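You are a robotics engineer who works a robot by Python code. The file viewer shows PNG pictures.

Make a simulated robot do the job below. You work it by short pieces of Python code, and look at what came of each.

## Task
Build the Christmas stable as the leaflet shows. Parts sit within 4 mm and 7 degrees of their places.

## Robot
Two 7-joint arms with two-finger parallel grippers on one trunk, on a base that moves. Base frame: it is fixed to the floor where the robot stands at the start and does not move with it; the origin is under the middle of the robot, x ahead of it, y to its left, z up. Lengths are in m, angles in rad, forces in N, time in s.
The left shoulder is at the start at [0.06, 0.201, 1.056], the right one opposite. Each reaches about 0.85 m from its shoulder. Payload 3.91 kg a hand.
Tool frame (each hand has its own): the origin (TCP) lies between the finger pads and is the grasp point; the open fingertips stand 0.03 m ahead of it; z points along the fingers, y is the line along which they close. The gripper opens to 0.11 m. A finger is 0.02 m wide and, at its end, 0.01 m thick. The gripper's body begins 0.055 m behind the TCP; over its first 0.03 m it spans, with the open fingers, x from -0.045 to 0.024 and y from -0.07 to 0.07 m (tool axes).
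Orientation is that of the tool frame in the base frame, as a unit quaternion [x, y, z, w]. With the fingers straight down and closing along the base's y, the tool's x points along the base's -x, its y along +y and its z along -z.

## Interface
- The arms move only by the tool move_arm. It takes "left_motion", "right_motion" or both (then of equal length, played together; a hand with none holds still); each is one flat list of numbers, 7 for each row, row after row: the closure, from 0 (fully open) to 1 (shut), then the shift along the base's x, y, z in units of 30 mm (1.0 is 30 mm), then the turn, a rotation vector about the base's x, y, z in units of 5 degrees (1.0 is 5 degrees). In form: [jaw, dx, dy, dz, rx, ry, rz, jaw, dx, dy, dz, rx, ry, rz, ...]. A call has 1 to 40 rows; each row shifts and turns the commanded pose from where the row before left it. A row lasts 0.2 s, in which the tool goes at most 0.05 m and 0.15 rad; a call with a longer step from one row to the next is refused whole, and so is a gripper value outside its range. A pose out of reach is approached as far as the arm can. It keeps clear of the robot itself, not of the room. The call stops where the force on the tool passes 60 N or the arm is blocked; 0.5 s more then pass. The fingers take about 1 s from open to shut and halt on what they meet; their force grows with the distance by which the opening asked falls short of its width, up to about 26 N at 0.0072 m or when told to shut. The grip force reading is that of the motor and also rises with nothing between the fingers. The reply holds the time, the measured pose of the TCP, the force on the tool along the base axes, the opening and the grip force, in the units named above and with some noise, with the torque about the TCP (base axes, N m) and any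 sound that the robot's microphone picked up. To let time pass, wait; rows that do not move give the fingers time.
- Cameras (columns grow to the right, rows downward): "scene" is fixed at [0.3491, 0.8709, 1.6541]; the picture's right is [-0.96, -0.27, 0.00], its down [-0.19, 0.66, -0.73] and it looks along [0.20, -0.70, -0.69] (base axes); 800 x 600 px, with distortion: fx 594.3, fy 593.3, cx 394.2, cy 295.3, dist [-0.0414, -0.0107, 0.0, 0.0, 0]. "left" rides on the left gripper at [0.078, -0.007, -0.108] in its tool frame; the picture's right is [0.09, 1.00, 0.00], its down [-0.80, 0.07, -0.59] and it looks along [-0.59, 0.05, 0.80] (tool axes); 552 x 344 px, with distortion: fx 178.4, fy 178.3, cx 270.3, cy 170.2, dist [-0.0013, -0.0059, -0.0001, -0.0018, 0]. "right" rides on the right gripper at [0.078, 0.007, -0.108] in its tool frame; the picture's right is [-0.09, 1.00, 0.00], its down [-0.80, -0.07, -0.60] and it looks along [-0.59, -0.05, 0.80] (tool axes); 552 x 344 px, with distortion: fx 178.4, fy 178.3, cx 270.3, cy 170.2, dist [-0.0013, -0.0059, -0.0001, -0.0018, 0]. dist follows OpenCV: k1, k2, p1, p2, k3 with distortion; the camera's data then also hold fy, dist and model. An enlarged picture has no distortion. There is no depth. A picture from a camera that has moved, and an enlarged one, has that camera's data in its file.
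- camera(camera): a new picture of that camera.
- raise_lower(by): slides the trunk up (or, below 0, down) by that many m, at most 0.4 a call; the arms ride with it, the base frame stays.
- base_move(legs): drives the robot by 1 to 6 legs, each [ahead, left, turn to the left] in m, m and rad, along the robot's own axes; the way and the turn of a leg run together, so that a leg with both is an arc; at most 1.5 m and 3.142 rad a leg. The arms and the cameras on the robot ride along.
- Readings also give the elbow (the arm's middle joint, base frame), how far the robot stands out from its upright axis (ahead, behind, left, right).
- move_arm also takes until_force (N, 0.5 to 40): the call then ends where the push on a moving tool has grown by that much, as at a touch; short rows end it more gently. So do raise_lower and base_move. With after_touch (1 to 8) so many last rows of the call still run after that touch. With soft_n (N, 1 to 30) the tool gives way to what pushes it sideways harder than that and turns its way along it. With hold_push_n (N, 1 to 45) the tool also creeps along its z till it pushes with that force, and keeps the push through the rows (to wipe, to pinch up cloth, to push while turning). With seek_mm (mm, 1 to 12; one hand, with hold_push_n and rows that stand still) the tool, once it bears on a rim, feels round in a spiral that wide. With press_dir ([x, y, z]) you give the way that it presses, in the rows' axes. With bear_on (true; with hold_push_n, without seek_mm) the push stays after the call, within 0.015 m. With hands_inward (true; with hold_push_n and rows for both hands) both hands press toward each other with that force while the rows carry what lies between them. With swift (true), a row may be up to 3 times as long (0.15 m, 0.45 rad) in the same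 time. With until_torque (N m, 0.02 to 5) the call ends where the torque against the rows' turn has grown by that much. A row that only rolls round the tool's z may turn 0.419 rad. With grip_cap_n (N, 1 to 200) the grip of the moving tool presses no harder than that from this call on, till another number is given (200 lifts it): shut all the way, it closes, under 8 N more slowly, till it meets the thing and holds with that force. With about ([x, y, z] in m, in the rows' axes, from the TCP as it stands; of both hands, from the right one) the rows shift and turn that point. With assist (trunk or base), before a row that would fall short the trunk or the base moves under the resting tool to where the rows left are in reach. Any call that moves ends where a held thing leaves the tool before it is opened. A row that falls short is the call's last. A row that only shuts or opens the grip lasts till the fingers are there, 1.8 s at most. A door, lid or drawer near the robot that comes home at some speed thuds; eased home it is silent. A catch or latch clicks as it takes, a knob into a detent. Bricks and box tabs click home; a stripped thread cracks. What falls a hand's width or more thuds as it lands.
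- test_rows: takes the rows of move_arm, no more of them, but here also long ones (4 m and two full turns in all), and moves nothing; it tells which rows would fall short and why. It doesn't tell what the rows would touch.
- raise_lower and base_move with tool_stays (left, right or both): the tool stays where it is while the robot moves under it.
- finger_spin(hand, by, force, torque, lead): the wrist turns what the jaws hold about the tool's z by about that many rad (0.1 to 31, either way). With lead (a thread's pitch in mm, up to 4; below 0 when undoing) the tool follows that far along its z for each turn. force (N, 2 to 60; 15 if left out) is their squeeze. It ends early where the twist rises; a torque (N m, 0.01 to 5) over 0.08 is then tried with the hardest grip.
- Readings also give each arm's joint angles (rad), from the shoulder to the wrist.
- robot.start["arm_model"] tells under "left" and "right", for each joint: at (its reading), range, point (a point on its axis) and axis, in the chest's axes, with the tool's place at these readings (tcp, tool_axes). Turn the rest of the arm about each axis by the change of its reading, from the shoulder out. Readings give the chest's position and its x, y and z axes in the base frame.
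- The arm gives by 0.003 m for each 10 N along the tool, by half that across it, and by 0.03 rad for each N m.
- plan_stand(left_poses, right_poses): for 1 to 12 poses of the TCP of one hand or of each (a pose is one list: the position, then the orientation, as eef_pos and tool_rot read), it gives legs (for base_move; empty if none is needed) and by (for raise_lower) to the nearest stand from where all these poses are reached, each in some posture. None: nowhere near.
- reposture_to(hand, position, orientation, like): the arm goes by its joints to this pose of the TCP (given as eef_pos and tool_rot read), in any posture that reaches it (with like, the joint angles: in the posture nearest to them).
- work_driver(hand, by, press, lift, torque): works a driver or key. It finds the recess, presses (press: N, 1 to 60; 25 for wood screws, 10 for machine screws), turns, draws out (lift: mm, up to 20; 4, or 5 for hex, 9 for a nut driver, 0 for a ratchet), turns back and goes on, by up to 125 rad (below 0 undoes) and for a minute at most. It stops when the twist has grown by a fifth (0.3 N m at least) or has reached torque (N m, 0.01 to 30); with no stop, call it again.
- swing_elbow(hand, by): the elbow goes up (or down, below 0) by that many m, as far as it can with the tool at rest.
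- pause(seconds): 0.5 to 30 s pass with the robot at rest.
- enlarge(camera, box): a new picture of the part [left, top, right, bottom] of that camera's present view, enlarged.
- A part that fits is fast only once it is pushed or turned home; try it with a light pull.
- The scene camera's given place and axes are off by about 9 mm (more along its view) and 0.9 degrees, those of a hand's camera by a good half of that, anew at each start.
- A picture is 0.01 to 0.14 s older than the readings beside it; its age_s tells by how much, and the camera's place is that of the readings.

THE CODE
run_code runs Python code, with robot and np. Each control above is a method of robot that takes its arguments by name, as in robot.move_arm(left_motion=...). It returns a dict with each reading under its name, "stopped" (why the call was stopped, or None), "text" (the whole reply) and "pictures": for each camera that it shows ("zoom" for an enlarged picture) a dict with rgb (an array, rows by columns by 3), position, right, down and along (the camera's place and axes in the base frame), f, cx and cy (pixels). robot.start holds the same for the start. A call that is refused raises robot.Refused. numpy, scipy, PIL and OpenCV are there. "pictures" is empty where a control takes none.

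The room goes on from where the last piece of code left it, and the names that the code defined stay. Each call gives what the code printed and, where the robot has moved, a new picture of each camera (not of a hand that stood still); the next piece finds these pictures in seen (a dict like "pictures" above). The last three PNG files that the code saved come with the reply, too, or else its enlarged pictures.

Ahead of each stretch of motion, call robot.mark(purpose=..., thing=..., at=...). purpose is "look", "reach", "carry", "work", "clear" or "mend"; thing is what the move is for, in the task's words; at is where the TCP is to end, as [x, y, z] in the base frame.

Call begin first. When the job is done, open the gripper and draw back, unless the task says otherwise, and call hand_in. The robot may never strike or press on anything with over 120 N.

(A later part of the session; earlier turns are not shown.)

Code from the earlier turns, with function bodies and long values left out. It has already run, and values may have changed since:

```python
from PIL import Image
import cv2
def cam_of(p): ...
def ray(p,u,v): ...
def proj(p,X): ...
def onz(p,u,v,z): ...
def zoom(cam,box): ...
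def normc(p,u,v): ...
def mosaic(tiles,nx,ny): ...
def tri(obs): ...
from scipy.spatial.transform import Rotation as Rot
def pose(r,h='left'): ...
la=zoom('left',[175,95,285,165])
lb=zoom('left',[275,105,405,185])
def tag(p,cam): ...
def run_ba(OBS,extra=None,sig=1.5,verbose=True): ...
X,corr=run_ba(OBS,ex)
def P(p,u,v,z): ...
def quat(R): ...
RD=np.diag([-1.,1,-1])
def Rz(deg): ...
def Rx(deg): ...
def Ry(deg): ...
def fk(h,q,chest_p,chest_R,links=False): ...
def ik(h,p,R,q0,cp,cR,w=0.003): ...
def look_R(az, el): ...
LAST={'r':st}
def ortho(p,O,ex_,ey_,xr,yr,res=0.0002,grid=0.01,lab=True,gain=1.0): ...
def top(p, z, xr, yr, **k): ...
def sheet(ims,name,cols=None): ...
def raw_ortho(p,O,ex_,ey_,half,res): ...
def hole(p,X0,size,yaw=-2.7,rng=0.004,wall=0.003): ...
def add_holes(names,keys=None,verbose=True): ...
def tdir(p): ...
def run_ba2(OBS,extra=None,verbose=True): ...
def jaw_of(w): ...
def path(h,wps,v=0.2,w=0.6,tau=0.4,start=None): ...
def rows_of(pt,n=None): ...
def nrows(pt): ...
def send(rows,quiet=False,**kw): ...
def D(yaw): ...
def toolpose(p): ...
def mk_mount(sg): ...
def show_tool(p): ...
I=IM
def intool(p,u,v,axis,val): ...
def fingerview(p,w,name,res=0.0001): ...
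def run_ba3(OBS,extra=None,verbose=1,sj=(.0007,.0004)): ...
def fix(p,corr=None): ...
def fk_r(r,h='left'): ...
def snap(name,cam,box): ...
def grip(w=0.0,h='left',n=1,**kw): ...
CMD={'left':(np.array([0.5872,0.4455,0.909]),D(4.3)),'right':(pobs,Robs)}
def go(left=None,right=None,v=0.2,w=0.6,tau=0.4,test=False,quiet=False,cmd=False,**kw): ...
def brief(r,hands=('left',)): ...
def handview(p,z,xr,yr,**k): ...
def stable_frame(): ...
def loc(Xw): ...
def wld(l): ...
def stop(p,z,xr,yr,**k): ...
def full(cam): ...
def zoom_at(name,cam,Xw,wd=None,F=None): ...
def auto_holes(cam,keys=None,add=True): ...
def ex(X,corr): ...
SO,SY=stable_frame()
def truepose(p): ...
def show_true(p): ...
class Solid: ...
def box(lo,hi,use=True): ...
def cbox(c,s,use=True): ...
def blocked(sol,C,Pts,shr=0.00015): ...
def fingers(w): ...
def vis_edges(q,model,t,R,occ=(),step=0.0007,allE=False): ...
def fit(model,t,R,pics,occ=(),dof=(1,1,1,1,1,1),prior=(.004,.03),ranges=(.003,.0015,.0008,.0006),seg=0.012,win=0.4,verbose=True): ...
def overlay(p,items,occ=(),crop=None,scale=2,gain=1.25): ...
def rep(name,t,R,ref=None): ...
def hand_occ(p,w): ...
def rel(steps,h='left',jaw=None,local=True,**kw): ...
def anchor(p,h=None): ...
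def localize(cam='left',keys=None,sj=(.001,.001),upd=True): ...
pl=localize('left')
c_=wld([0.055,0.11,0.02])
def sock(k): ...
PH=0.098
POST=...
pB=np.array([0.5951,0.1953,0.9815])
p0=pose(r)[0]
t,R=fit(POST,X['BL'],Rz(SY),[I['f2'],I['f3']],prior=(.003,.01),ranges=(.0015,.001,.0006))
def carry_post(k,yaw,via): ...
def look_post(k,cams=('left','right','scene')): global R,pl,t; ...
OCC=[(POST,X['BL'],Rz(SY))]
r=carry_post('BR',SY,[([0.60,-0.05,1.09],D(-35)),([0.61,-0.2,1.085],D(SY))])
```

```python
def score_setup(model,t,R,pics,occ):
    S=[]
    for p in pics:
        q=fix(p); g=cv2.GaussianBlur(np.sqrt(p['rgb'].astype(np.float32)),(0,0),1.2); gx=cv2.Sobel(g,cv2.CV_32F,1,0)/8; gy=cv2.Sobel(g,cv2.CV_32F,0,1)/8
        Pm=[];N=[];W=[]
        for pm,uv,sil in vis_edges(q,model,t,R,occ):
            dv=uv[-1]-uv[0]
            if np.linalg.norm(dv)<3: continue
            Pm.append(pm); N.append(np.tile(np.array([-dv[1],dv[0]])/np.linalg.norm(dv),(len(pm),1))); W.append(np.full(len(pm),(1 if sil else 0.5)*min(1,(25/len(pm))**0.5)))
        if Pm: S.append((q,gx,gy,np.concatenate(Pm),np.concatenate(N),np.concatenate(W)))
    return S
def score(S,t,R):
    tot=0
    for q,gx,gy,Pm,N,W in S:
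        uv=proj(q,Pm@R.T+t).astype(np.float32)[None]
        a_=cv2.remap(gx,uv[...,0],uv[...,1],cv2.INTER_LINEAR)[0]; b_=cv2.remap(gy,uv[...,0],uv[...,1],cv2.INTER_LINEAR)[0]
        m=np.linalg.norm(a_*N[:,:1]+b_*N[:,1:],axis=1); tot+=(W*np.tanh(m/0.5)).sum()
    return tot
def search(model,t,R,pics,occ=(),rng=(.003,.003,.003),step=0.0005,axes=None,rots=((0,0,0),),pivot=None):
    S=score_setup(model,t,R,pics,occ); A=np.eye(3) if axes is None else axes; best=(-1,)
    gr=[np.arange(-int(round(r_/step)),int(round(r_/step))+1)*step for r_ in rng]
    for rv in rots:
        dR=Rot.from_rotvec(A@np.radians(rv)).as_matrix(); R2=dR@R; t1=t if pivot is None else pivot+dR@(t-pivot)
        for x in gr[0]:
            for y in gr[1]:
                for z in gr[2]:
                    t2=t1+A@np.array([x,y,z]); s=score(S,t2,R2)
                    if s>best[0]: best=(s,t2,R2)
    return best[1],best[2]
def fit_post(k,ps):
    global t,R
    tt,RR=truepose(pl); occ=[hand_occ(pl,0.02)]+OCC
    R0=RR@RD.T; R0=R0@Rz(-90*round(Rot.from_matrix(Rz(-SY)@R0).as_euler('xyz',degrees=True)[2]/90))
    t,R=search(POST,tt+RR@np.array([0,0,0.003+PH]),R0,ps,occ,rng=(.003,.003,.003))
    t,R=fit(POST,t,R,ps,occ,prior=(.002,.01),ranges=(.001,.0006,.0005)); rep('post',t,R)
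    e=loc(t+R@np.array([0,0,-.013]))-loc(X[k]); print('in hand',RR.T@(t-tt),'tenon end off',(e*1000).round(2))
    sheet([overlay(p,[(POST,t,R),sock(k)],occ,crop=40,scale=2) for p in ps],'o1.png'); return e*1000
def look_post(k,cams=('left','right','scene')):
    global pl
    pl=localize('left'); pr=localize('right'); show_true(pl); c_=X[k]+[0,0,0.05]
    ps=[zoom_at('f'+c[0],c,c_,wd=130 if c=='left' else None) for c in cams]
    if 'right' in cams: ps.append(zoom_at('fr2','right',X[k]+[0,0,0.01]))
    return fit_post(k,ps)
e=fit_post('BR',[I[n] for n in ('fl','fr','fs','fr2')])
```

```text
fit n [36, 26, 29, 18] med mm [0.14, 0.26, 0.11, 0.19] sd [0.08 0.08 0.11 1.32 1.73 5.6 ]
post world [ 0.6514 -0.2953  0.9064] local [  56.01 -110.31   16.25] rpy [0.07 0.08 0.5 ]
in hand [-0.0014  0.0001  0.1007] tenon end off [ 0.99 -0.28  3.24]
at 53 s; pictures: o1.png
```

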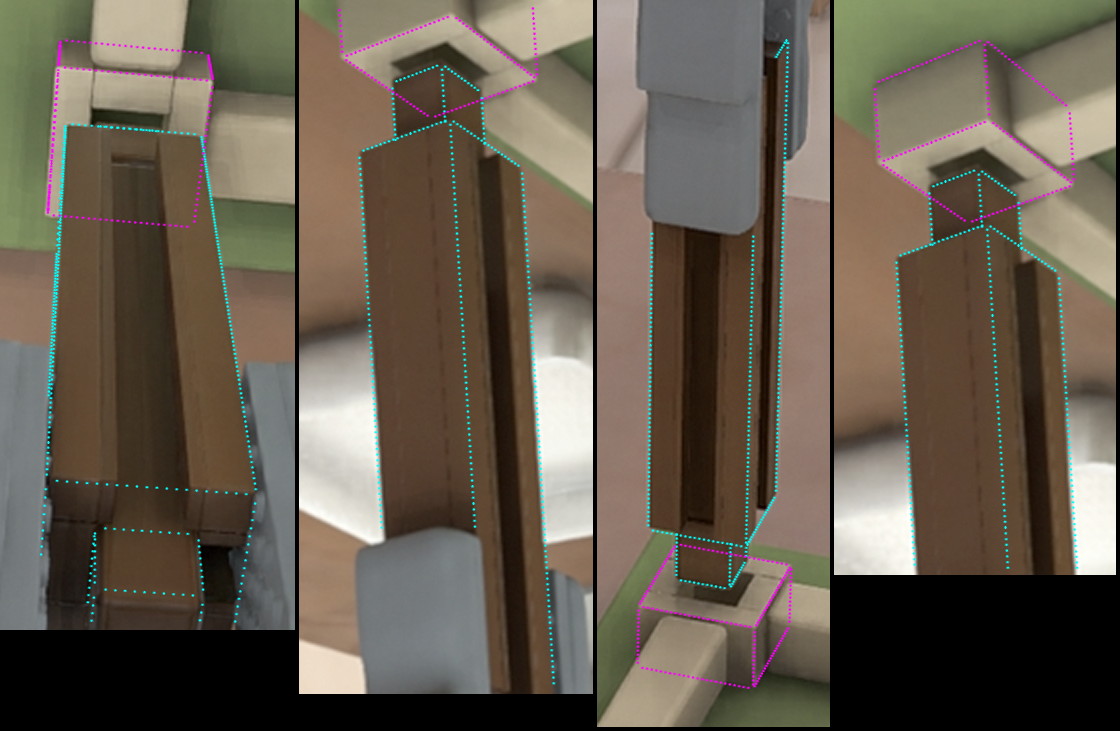

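```python
def seat_post(e):
    n=int(np.ceil((e[2]+13-1.6+2.5)/2.5))
    return rel([(-e[0],-e[1],-0.9),(0,0,-0.7)]+[(0,0,-2.5)]*n,until_force=4)
def check_post(k,cams=('right','scene')):
    ps=[zoom_at('k'+c[0],c,X[k]+[0,0,0.035]) for c in cams]
    t,R=search(POST,X[k],Rz(SY),ps,OCC,rng=(.0015,.0015,.002))
    t,R=fit(POST,t,R,ps,OCC,prior=(.002,.015),ranges=(.001,.0006,.0005)); rep(k,t,R)
    return t,R,ps
r=seat_post(e)
t,R,ps=check_post('BR'); sheet([overlay(p,[(POST,t,R),sock('BR')],OCC,crop=40,scale=2) for p in ps],'o1.png')
```

```text
t=55.1 stopped=stopped in row 9 (left hand): the force on the tool changed by as much as was asked; the commanded pose now lies on the row's line, as far along as the tool got
 left p=[ 0.6488 -0.2954  0.9919] rpy=[ 0.    0.   -2.29] F=[-0.5, -1.1, -0.8] T=[-0.05, 0.03, -0.01] w=0.0198 g=25.9 | stopped in row 9 (left hand): the force on the tool changed by as much as was asked; the commanded pose now lies on the row's line, as far along as the tool got
  moved [ -1.2   1.2 -16.8]
fit n [26, 32] med mm [0.22, 0.1] sd [0.09 0.17 0.11 4.13 2.09 7.63]
BR world [ 0.6507 -0.2949  0.8906] local [  55.36 -109.87    0.45] rpy [0.19 0.1  0.2 ]
at 55 s; pictures: scene, left, o1.png
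```

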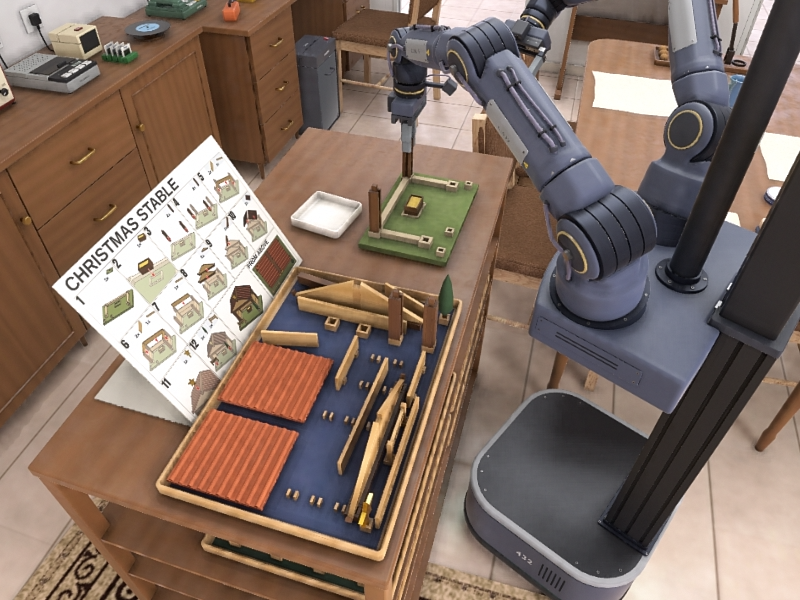

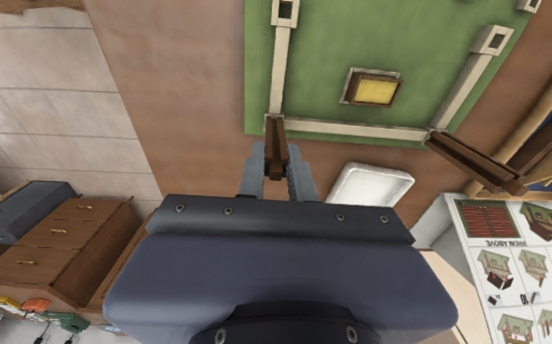

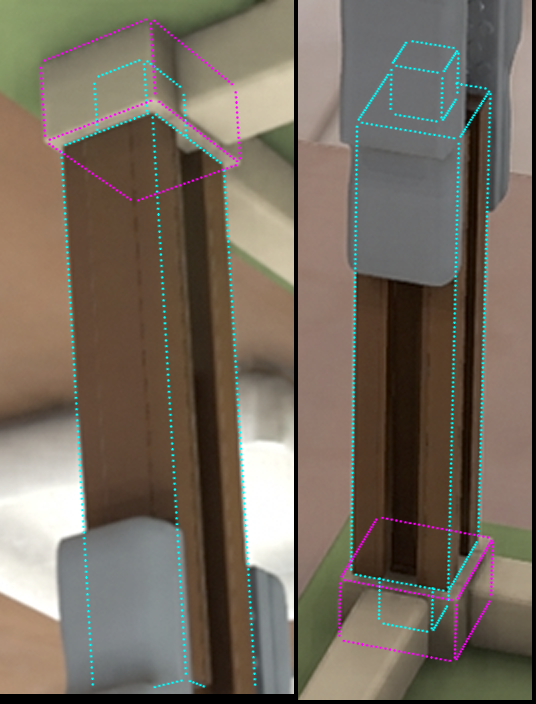

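```python
robot.mark(purpose='clear',thing='rear post',at=[0.649,-0.295,1.05])
r=grip(0.042,quiet=True); OCC.append((POST,X['BR'],Rz(SY)))
pD=np.array([0.4755,0.1962,0.9815])
robot.mark(purpose='reach',thing='front post',at=list(pD))
p0=pose(r)[0]
r=go([([p0[0],p0[1],1.06],None,0.042,0.15),([0.49,0.17,1.065],D(0)),([pD[0],pD[1],1.035],None,None,0.12),(pD,None,None,0.08)],v=0.22)
def post_in_fingers():
    p=zoom_at('g1','left',pose(LAST['r'])[0]-[0,0,0.03],wd=120); tt,RR=truepose(p); occ=[hand_occ(p,LAST['r']['left_gripper_width'])]
    t,R=search(POST,np.array([tt[0],tt[1],0.8805]),np.eye(3),[p],occ,rng=(.004,.004,0))
    t,R=fit(POST,t,R,[p],occ,dof=(1,1,0,0,0,1),prior=(.002,.01),ranges=(.001,.0006)); print('offset',((t-tt)*1000).round(1))
    overlay(p,[(POST,t,R)],occ,scale=1.5).save('o1.png'); return (t-tt)*1000
e=post_in_fingers()
```

```text
t=60.3 stopped=None
 left p=[0.476  0.1983 0.9792] rpy=[0.11 0.23 0.  ] F=[0.6, 0.7, 0.4] T=[-0.01, -0.01, -0.03] w=0.0424 g=0.1
fit n [34] med mm [0.13] sd [0.11 0.06 7.61]
offset [  0.1  -3.7 -99.2]
at 60 s; pictures: scene, left, o1.png
```

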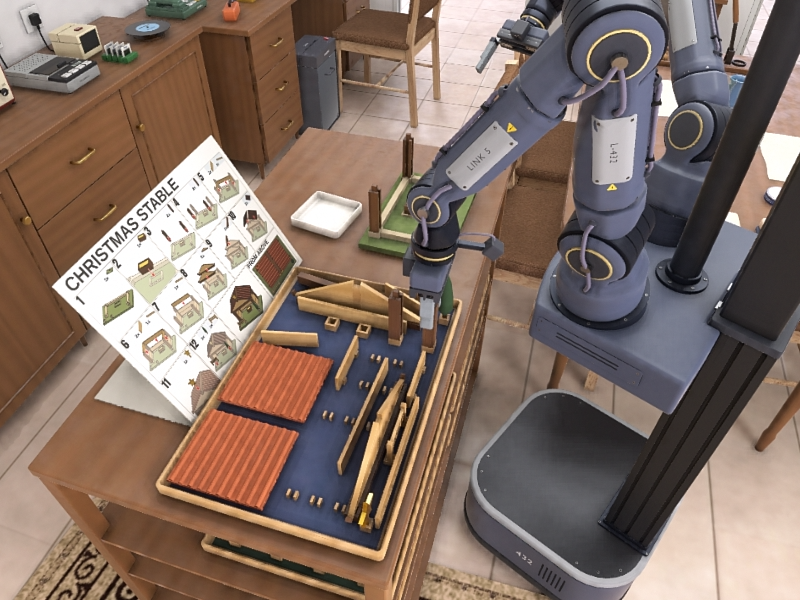

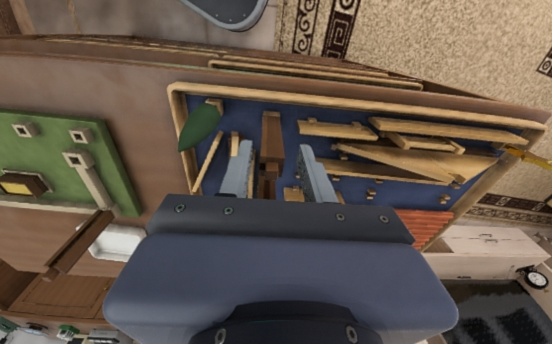

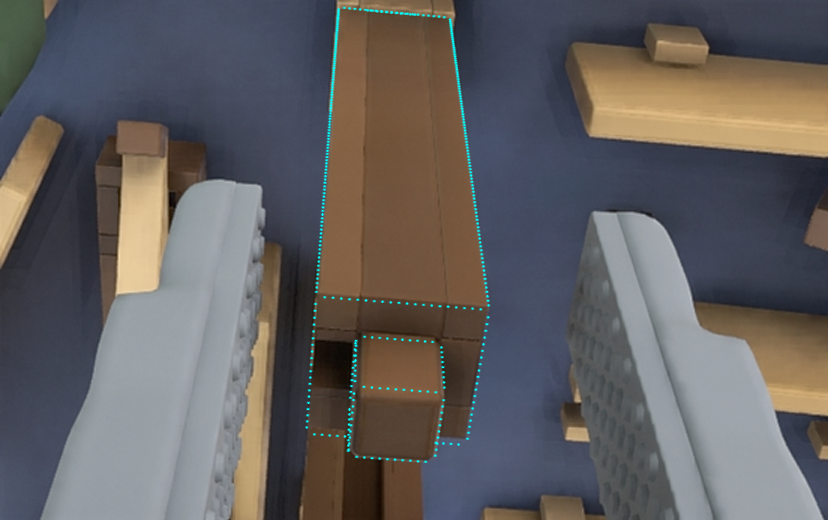

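```python
anchor(I['g1'])
r=rel([(0,-3.6,1.3)],local=False,quiet=True)
r=grip(0.0)
assert 0.018<r['left_gripper_width']<0.021
CMD['left']=(np.array([0.4755,0.1955,0.981]),CMD['left'][1])
r=carry_post('FL',SY+90,[([0.505,0.11,1.10],D(30)),([0.54,-0.03,1.085],D(SY+85))])
e=look_post('FL')
```

```text
moved [ 0.7 -4.9  2.3]
t=62.0 stopped=None
 left p=[0.4768 0.1936 0.9817] rpy=[-0.34  0.12  0.23] F=[-0.2, 0.4, -0.2] T=[0.01, 0.02, 0.0] w=0.0194 g=26.1 | meanF [[-0.1, -0.01, 0.21]]
t=66.8 stopped=None
 left p=[ 0.5492 -0.0736  1.009 ] rpy=[ 0.01 -0.49 87.65] F=[0.8, 0.2, 0.0] T=[0.02, -0.02, -0.03] w=0.0194 g=26.3
f1 [-0.33  0.74] [9. 9.] 0.94; f2 [-0.36  0.47] [9.  8.9] 0.95; 
left jit [-0.15 -0.07  0.07  0.17 -0.3  -0.8 ] res 0.2
FR [-0.05 -0.02] [12.5 12.3] 0.96; f1 [-0.12  0.23] [8.6 8.5] 0.93; f2 [-0.04 -0.14] [8.8 8.4] 0.94; tr [-0.09 -0.06] [8.7 8.6] 0.95; 
right jit [ 0.02  0.05 -0.6   0.16 -0.1  -0.33] res 0.6
true tool [ 0.5499 -0.0729  1.0088] local [-54.22 107.89 118.56] [ 0.1  -0.47 90.01]
fit n [39, 45, 42, 29] med mm [0.13, 0.35, 0.16, 0.32] sd [0.06 0.13 0.13 2.58 1.03 4.31]
post world [ 0.5495 -0.0715  0.9071] local [-54.7  109.31  16.93] rpy [0.55 0.38 0.14]
in hand [-0.0006  0.0003  0.1016] tenon end off [ 0.2  -0.59  3.95]
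at 67 s; pictures: scene, left, o1.png
```

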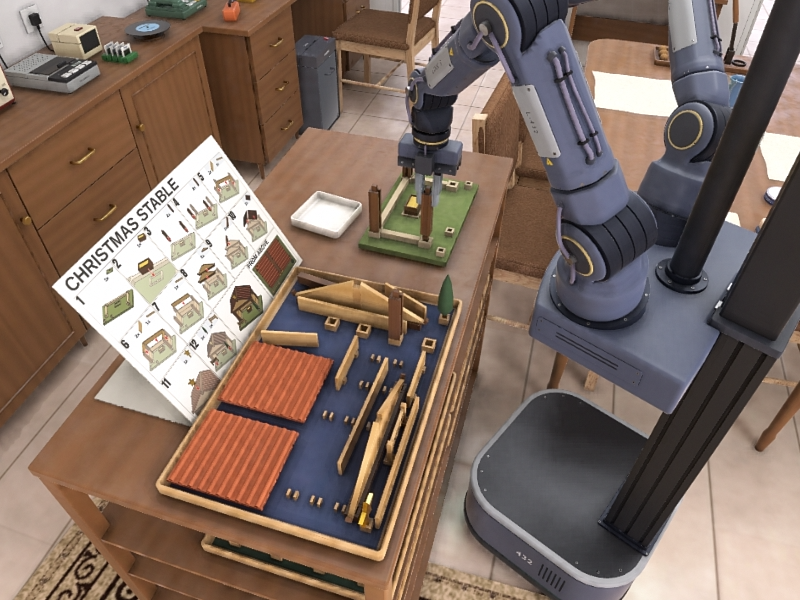

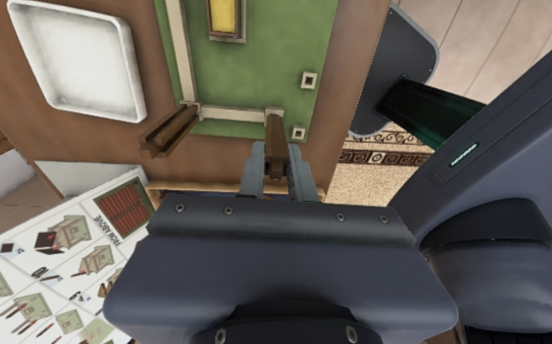

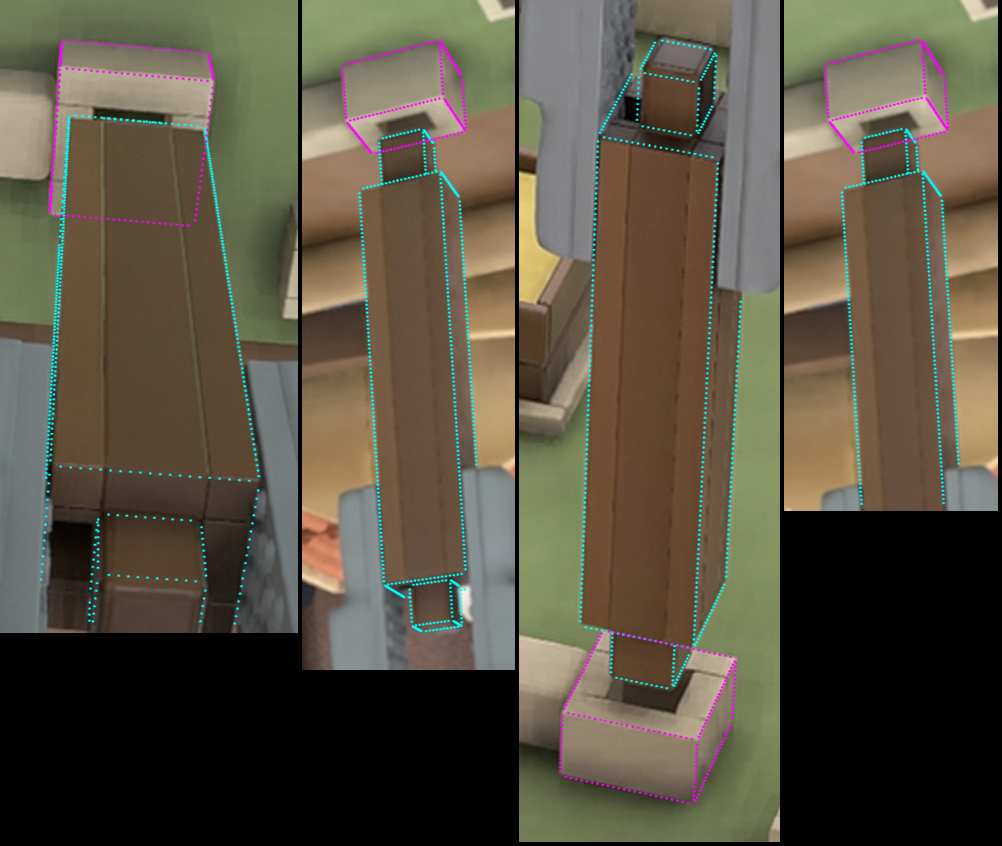

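```python
anchor(pl); c0=CMD['left']; z0=LAST['r']['left_eef_pos'][2]
r=seat_post(e)
t,R,ps=check_post('FL')
assert abs(t[2]-X['FL'][2])<0.0012
CMD['left']=(c0[0]-Rz(SY)@np.array([e[0],e[1],e[2]+13])/1000,c0[1])
robot.mark(purpose='clear',thing='front post',at=[0.549,-0.072,1.05])
r=grip(0.042,quiet=True); OCC.append((POST,X['FL'],Rz(SY)))
pC=np.array([0.5352,0.1955,0.9815])
robot.mark(purpose='reach',thing='front post',at=list(pC))
p0=CMD['left'][0]
r=go([([p0[0],p0[1],1.06],None,0.042,0.15),([0.537,0.17,1.06],D(90)),([pC[0],pC[1],1.035],None,None,0.12),(pC,None,None,0.08)],v=0.22,cmd=True)
e=post_in_fingers()
snap('m1','left',[130,0,420,135])
```

```text
t=69.3 stopped=stopped in row 10 (left hand): the force on the tool changed by as much as was asked; the commanded pose now lies on the row's line, as far along as the tool got
 left p=[ 0.5498 -0.0734  0.9928] rpy=[ 0.17 -0.16 87.57] F=[-0.5, -2.1, 1.3] T=[-0.17, 0.01, 0.02] w=0.0194 g=25.8 | stopped in row 10 (left hand): the force on the tool changed by as much as was asked; the commanded pose now lies on the row's line, as far along as the tool got
  moved [  0.6   0.2 -16.2]
fit n [43, 43] med mm [0.31, 0.17] sd [0.11 0.37 0.2  4.97 1.66 7.07]
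FL world [ 0.5496 -0.0704  0.8897] local [-54.67 110.33  -0.54] rpy [0.04 0.21 0.3 ]
t=73.5 stopped=None
 left p=[0.5338 0.195  0.9826] rpy=[ 0.    0.   90.08] F=[0.4, 0.1, -0.1] T=[-0.02, -0.02, -0.03] w=0.0423 g=0.0
fit n [45] med mm [0.12] sd [0.05 0.12 5.4 ]
offset [   2.1   -1.8 -102. ]
at 74 s; pictures: scene, left, o1.png
```

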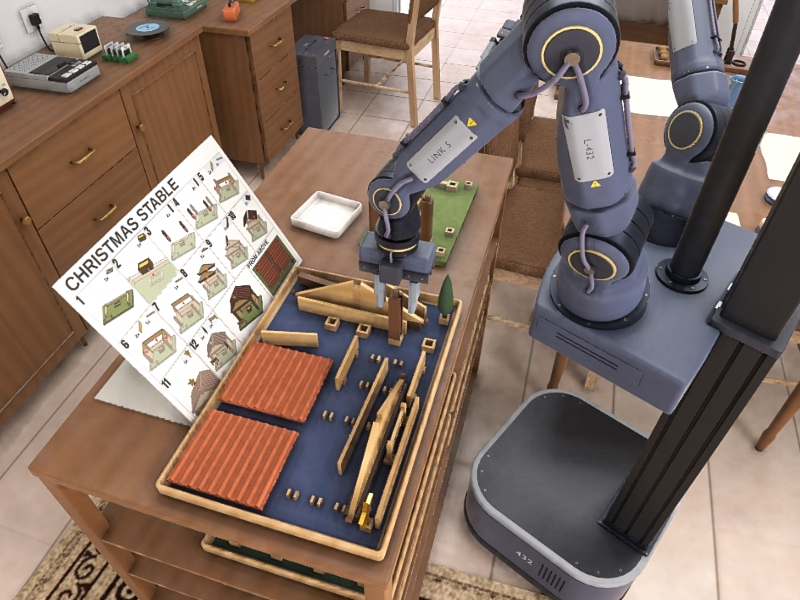

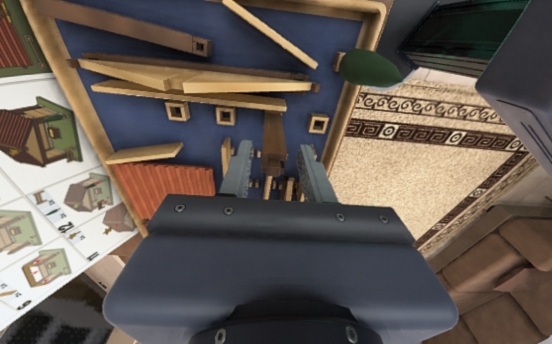

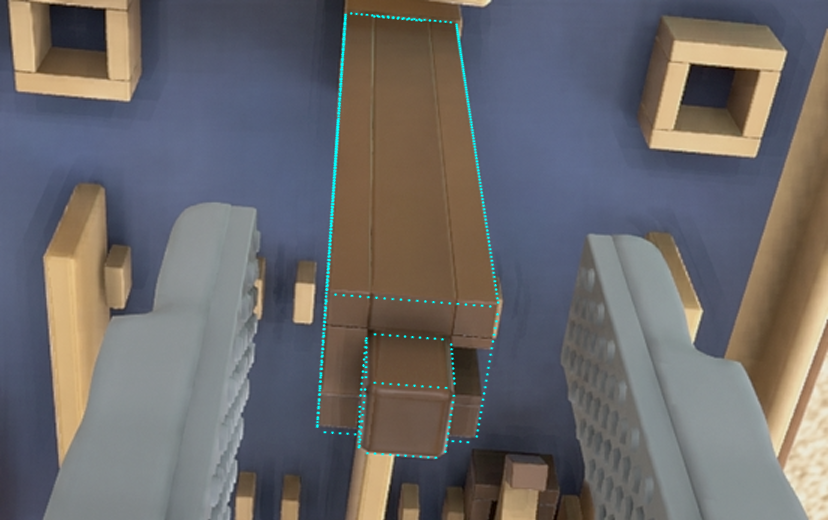

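```python
snap('m2','left',[60,30,200,130]); snap('m3','left',[190,45,330,125]); snap('m4','left',[205,0,345,85]); snap('m5','left',[90,110,250,205]); snap('m6','left',[40,0,230,80])
anchor(I['g1'])
r=rel([(e[0],e[1],-1.0)],local=False,quiet=True)
r=grip(0.0)
assert 0.018<r['left_gripper_width']<0.021
r=carry_post('FR',SY-90,[([0.54,0.10,1.13],D(50)),([0.545,-0.12,1.135],D(-30)),([0.541,-0.25,1.10],D(SY-85))])
e=look_post('FR')
```

```text
moved [ 2.4 -1.8 -1.3]
t=75.0 stopped=None
 left p=[0.5362 0.1936 0.9816] rpy=[ 0.    0.32 90.16] F=[0.6, -0.7, 0.6] T=[0.02, 0.04, 0.0] w=0.0192 g=25.8 | meanF [[-0.33, -0.1, -0.17]]
t=82.5 stopped=None
 left p=[ 0.5405 -0.2924  1.0075] rpy=[ -0.16  -0.17 -92.27] F=[0.1, -0.1, 0.0] T=[0.0, 0.0, 0.03] w=0.0192 g=25.8
tr [-0.62 -0.88] [8.7 8.7] 0.94; 
left jit [ 0.18 -0.13  0.03  0.55  0.69 -0.34] res 0.1
f1 [0.02 0.36] [8.8 8.5] 0.93; f2 [0.01 0.01] [8.8 8.4] 0.94; tr [0.07 0.17] [8.7 8.6] 0.95; 
right jit [-0.03  0.   -0.56  0.12 -0.23 -0.33] res 0.4
true tool [ 0.542  -0.2922  1.006 ] local [ -53.38 -111.53  115.79] [ -0.2   -0.03 -90.1 ]
fit n [35, 27, 41, 21] med mm [0.18, 0.13, 0.14, 0.16] sd [0.06 0.16 0.13 3.02 1.14 5.15]
post world [ 0.5416 -0.2919  0.9057] local [ -53.79 -111.27   15.52] rpy [-0.23  0.08 -0.12]
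in hand [ 0.0003 -0.0001  0.1003] tenon end off [ 1.2  -1.32  2.48]
at 83 s; pictures: scene, left, o1.png
```

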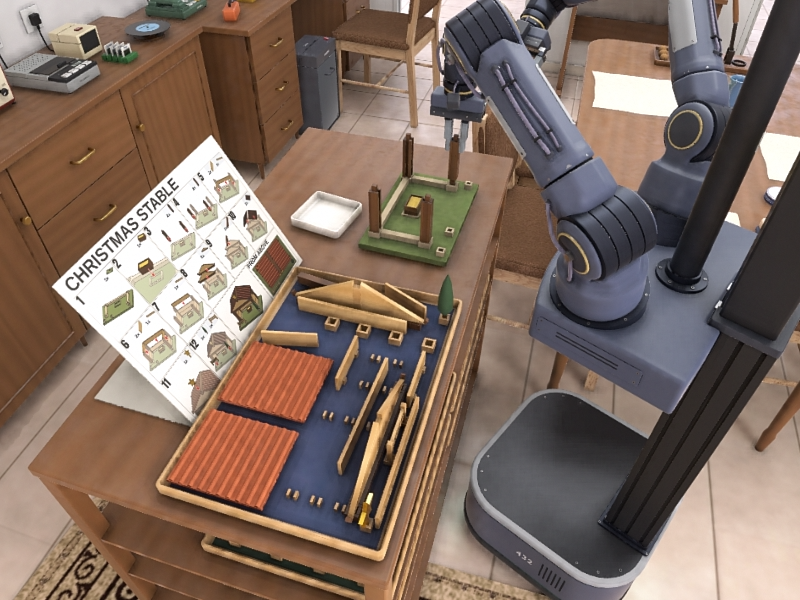

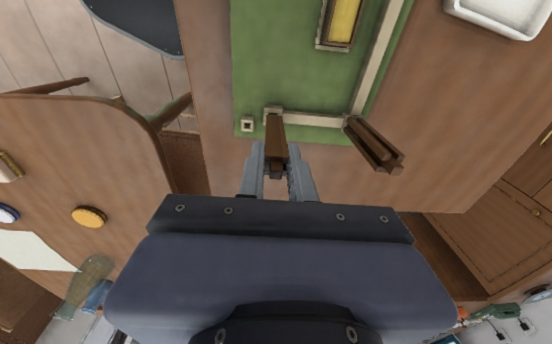

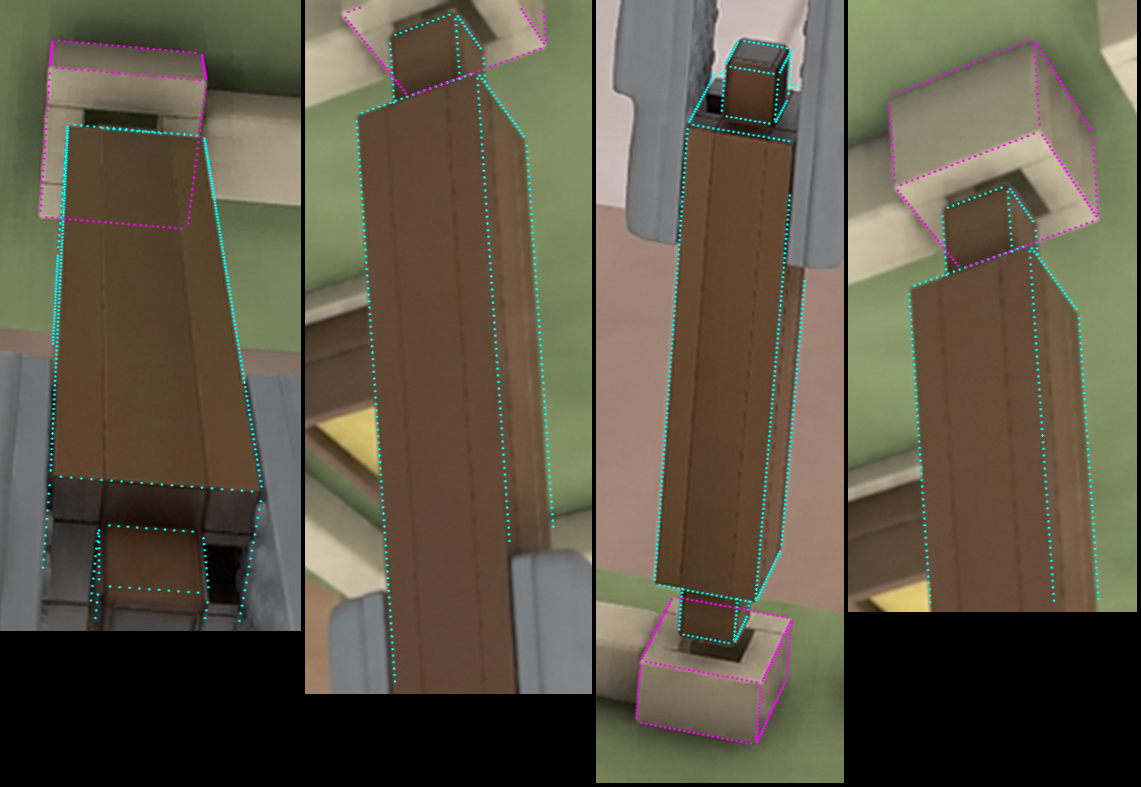

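```python
anchor(pl); c0=CMD['left']
r=rel([(-e[0],-e[1],-0.4),(0,0,-0.4)]+[(0,0,-2.5)]*7,until_force=4)
t,R,ps=check_post('FR')
CMD['left']=(c0[0]-Rz(SY)@np.array([e[0],e[1],e[2]+13])/1000,c0[1])
snap('n1','scene',[285,258,418,358]); snap('n2','scene',[335,265,468,365]); snap('n3','scene',[250,310,383,410])
sheet([top(I[n],0.8975,(0.48,0.78),(0.07,0.21),res=0.00035,grid=0.01) for n in ('m1','n1','e3')],'o1.png')
```

```text
t=85.1 stopped=stopped in row 9 (left hand): the force on the tool changed by as much as was asked; the commanded pose now lies on the row's line, as far along as the tool got
 left p=[ 0.5402 -0.2921  0.9911] rpy=[ -0.25   0.24 -92.27] F=[-0.4, 0.8, -0.4] T=[0.09, -0.02, 0.01] w=0.0192 g=26.2 | stopped in row 9 (left hand): the force on the tool changed by as much as was asked; the commanded pose now lies on the row's line, as far along as the tool got
  moved [ -0.3   0.3 -16.4]
fit n [26, 44] med mm [0.15, 0.14] sd [0.08 0.2  0.12 4.8  1.46 6.61]
FR world [ 0.5408 -0.2909  0.8904] local [ -54.68 -110.26    0.17] rpy [-0.77  0.19 -0.11]
at 85 s; pictures: scene, left, o1.png
```

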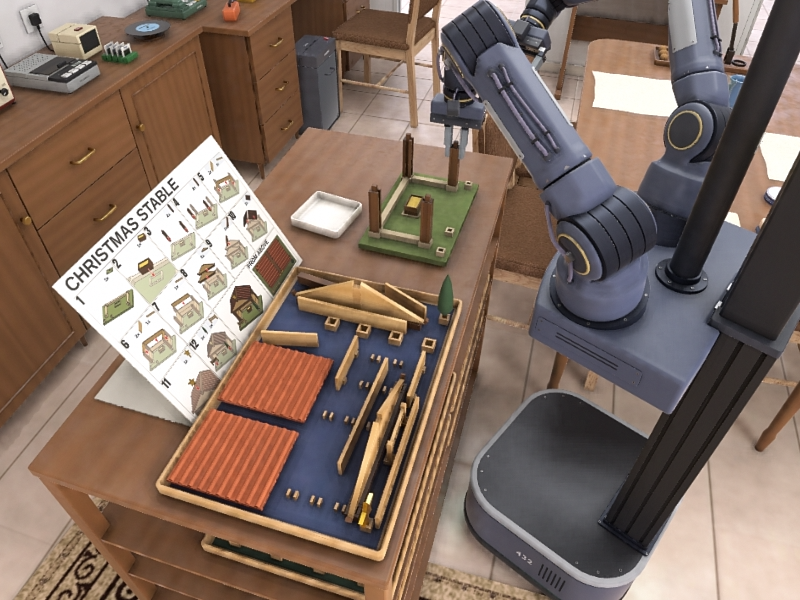

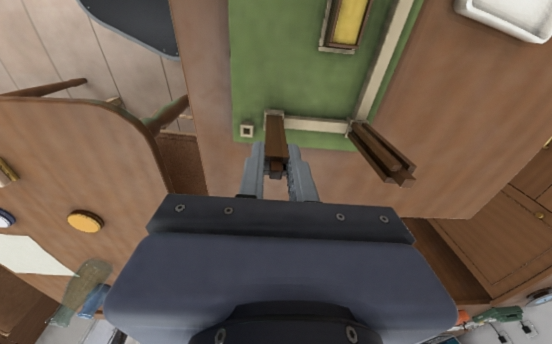

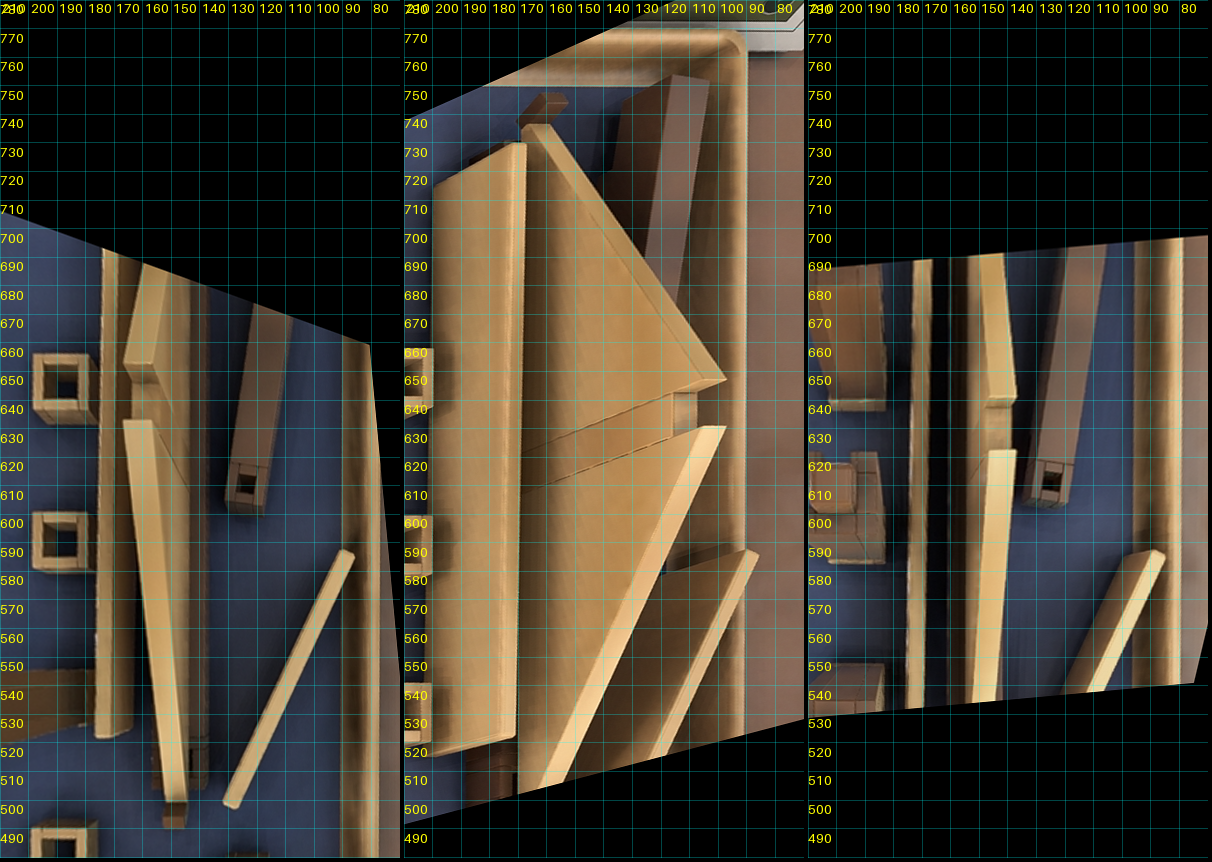

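```python
FELT=0.8675
def PLK(L): return [box([-L/2,-.0025,0],[L/2,.0025,.030])]
SP,LP=PLK(0.098),PLK(0.208)
snap('n4','scene',[325,335,458,435]); snap('n5','scene',[315,400,448,500]); snap('n6','scene',[305,450,438,550])
G={'S1':(SP,[0.595,0.28],90,['n3','n4','b3','e3']),'S2':(SP,[0.475,0.282],90,['n4','la']),'S3':(SP,[0.709,0.256],12.5,['n3','m5','b4']),'S4':(SP,[0.5425,0.1085],-25,['m4','m1','a2']),
'L1':(LP,[0.4625,0.429],90,['n4','n5','n6','lb','b5']),'L2':(LP,[0.535,0.368],87.6,['n4','n5','b3','b5']),'L3':(LP,[0.626,0.1715],-1,['n1','n2','m2','m3','e3'])}
I['la']=la; I['lb']=lb
PL={}; ims=[]
for k,(M,c0_,yaw,ns) in G.items():
    ps=[I[n] for n in ns]
    t,R=search(M,np.array(c0_+[FELT]),Rz(yaw),ps,rng=(.004,.004,0),step=0.001,rots=[(0,0,a_) for a_ in (-1.5,-.75,0,.75,1.5)])
    t,R=fit(M,t,R,ps,dof=(1,1,1,0,0,1),prior=(.002,.02),ranges=(.0015,.001)); PL[k]=(t,R)
    print(k,t,Rot.from_matrix(R).as_euler('xyz',degrees=True).round(2))
for n in ('n3','n4','n5','m1'):
    ims.append(overlay(I[n],[(G[k][0],*PL[k]) for k in PL],scale=1))
sheet(ims,'o1.png',2)
```

```text
fit n [33, 33, 30, 33] med mm [0.34, 0.34, 0.31, 0.63] sd [0.08 0.16 0.23 1.34]
S1 [0.5962 0.2786 0.8673] [ 0.    0.   89.59]
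fit n [33, 24] med mm [0.29, 0.28] sd [0.1  0.17 0.31 2.12]
S2 [0.4763 0.2787 0.8665] [ 0.    0.   89.55]
fit n [33, 33, 18] med mm [0.13, 0.32, 1.75] sd [0.08 0.09 0.12 2.  ]
S3 [0.7094 0.2576 0.8681] [ 0.    0.   12.46]
fit n [28, 26, 22] med mm [0.17, 0.13, 0.81] sd [0.12 0.06 0.9  1.05]
S4 [0.5431 0.1094 0.8601] [  0.     0.   -25.08]
fit n [19, 44, 35, 60, 20] med mm [0.08, 0.11, 0.09, 0.28, 0.33] sd [0.04 0.14 0.19 0.47]
L1 [0.4626 0.4287 0.867 ] [ 0.    0.   89.75]
fit n [40, 38, 43, 22] med mm [0.3, 0.3, 0.33, 0.35] sd [0.08 0.23 0.35 0.68]
L2 [0.5355 0.3653 0.866 ] [ 0.   0.  87.7]
fit n [60, 39, 27, 29, 36] med mm [0.18, 0.36, 0.29, 0.23, 0.89] sd [0.09 0.06 0.07 0.69]
L3 [0.6259 0.1724 0.8683] [ 0.    0.   -1.07]
at 85 s; pictures: o1.png
```

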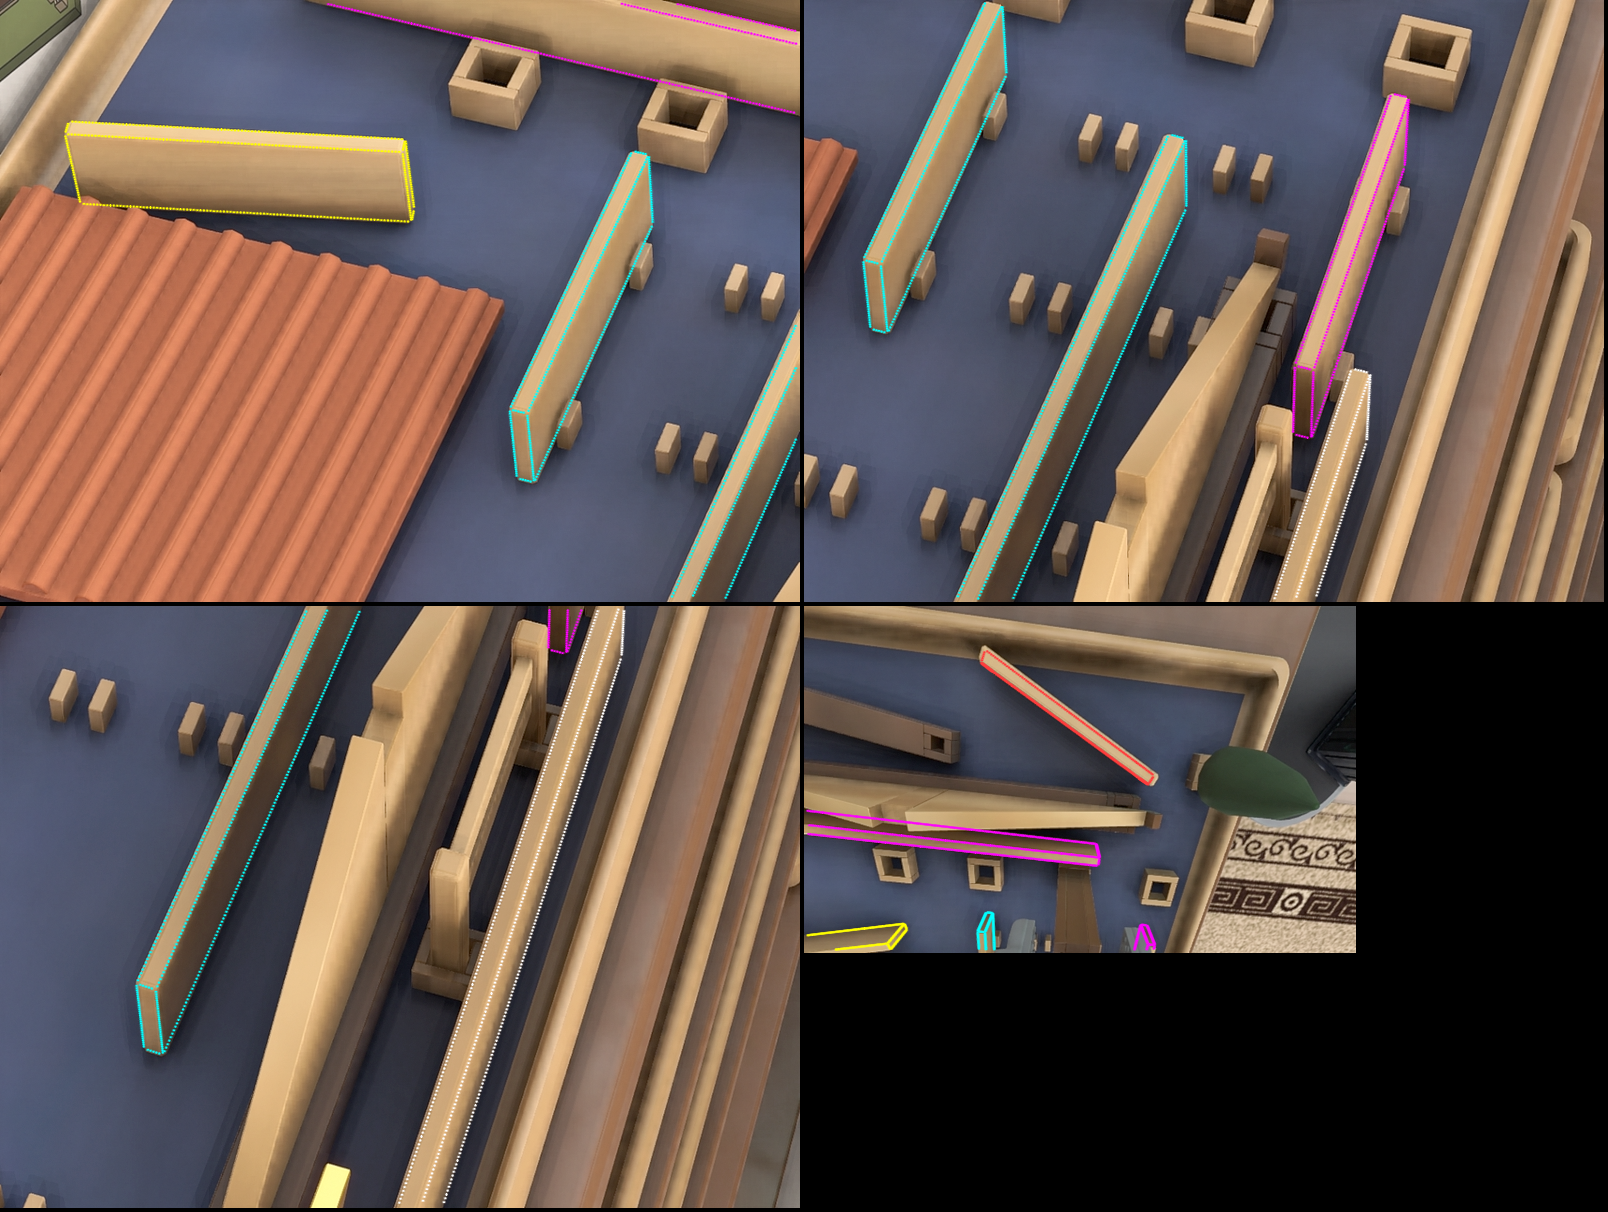

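```python
robot.mark(purpose='clear',thing='front post',at=[0.54,-0.291,1.05])
r=grip(0.042,quiet=True); OCC.append((POST,X['FR'],Rz(SY)))
ZG=0.9125
def reach_plank(k,yaw,via,off=0.0,w=0.026,z=None,name='side plank'):
    t,R=PL[k]; g=t+R[:,0]*off; g[2]=z or ZG
    robot.mark(purpose='reach',thing=name,at=list(g))
    return go(via+[([g[0],g[1],g[2]+0.055],D(yaw),w,0.15),(g,None,None,0.08)],v=0.22,cmd=True)
def plank_in_fingers(k,off=0.0,extra=()):
    M=G[k][0]; p0=pose(LAST['r'])[0]; w=LAST['r']['left_gripper_width']; Rt=pose(LAST['r'])[1]
    ps=[snap('g1','left',[200,70,350,165]),snap('g2','left',[190,0,360,105])]; tt,RR=truepose(ps[0]); occ=[hand_occ(ps[0],w)]
    t,R=PL[k]; t=np.array([t[0],t[1],FELT])
    t,R=search(M,t,R,ps,occ,rng=(.004,.004,0),step=0.0007,rots=[(0,0,a_) for a_ in (-.7,0,.7)])
    t,R=fit(M,t,R,ps,occ,dof=(1,1,1,0,0,1),prior=(.001,.02),ranges=(.001,.0006))
    g=t+R[:,0]*off; dy=(Rot.from_matrix(R@RD@RR.T).as_euler('xyz',degrees=True)[2]+90)%180-90
    print('offset',((g-tt)*1000).round(1),'in tool',(RR.T@(g-tt)*1000).round(1),'yaw',round(dy,2))
    sheet([overlay(p,[(M,t,R)],occ,scale=1.3) for p in ps],'o1.png'); anchor(ps[0]); return (g-tt)*1000,dy
p0=CMD['left'][0]
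r=reach_plank('S1',-90.4,[([p0[0],p0[1],1.06],None,0.042,0.15),([0.58,0.08,1.06],D(-90.4),0.03),([0.595,0.25,1.01],None,0.026)])
e,dy=plank_in_fingers('S1')
```

```text
t=90.9 stopped=None
 left p=[0.596  0.2784 0.9143] rpy=[  0.08  -0.08 -90.65] F=[-0.8, 0.2, 0.2] T=[-0.01, -0.01, -0.01] w=0.0263 g=0.1
fit n [20, 7] med mm [0.04, 0.03] sd [0.17 0.43 1.87 2.61]
offset [ -0.9   3.5 -28.9] in tool [ 3.4 -0.9 28.9] yaw 0.39
at 91 s; pictures: scene, left, o1.png
```

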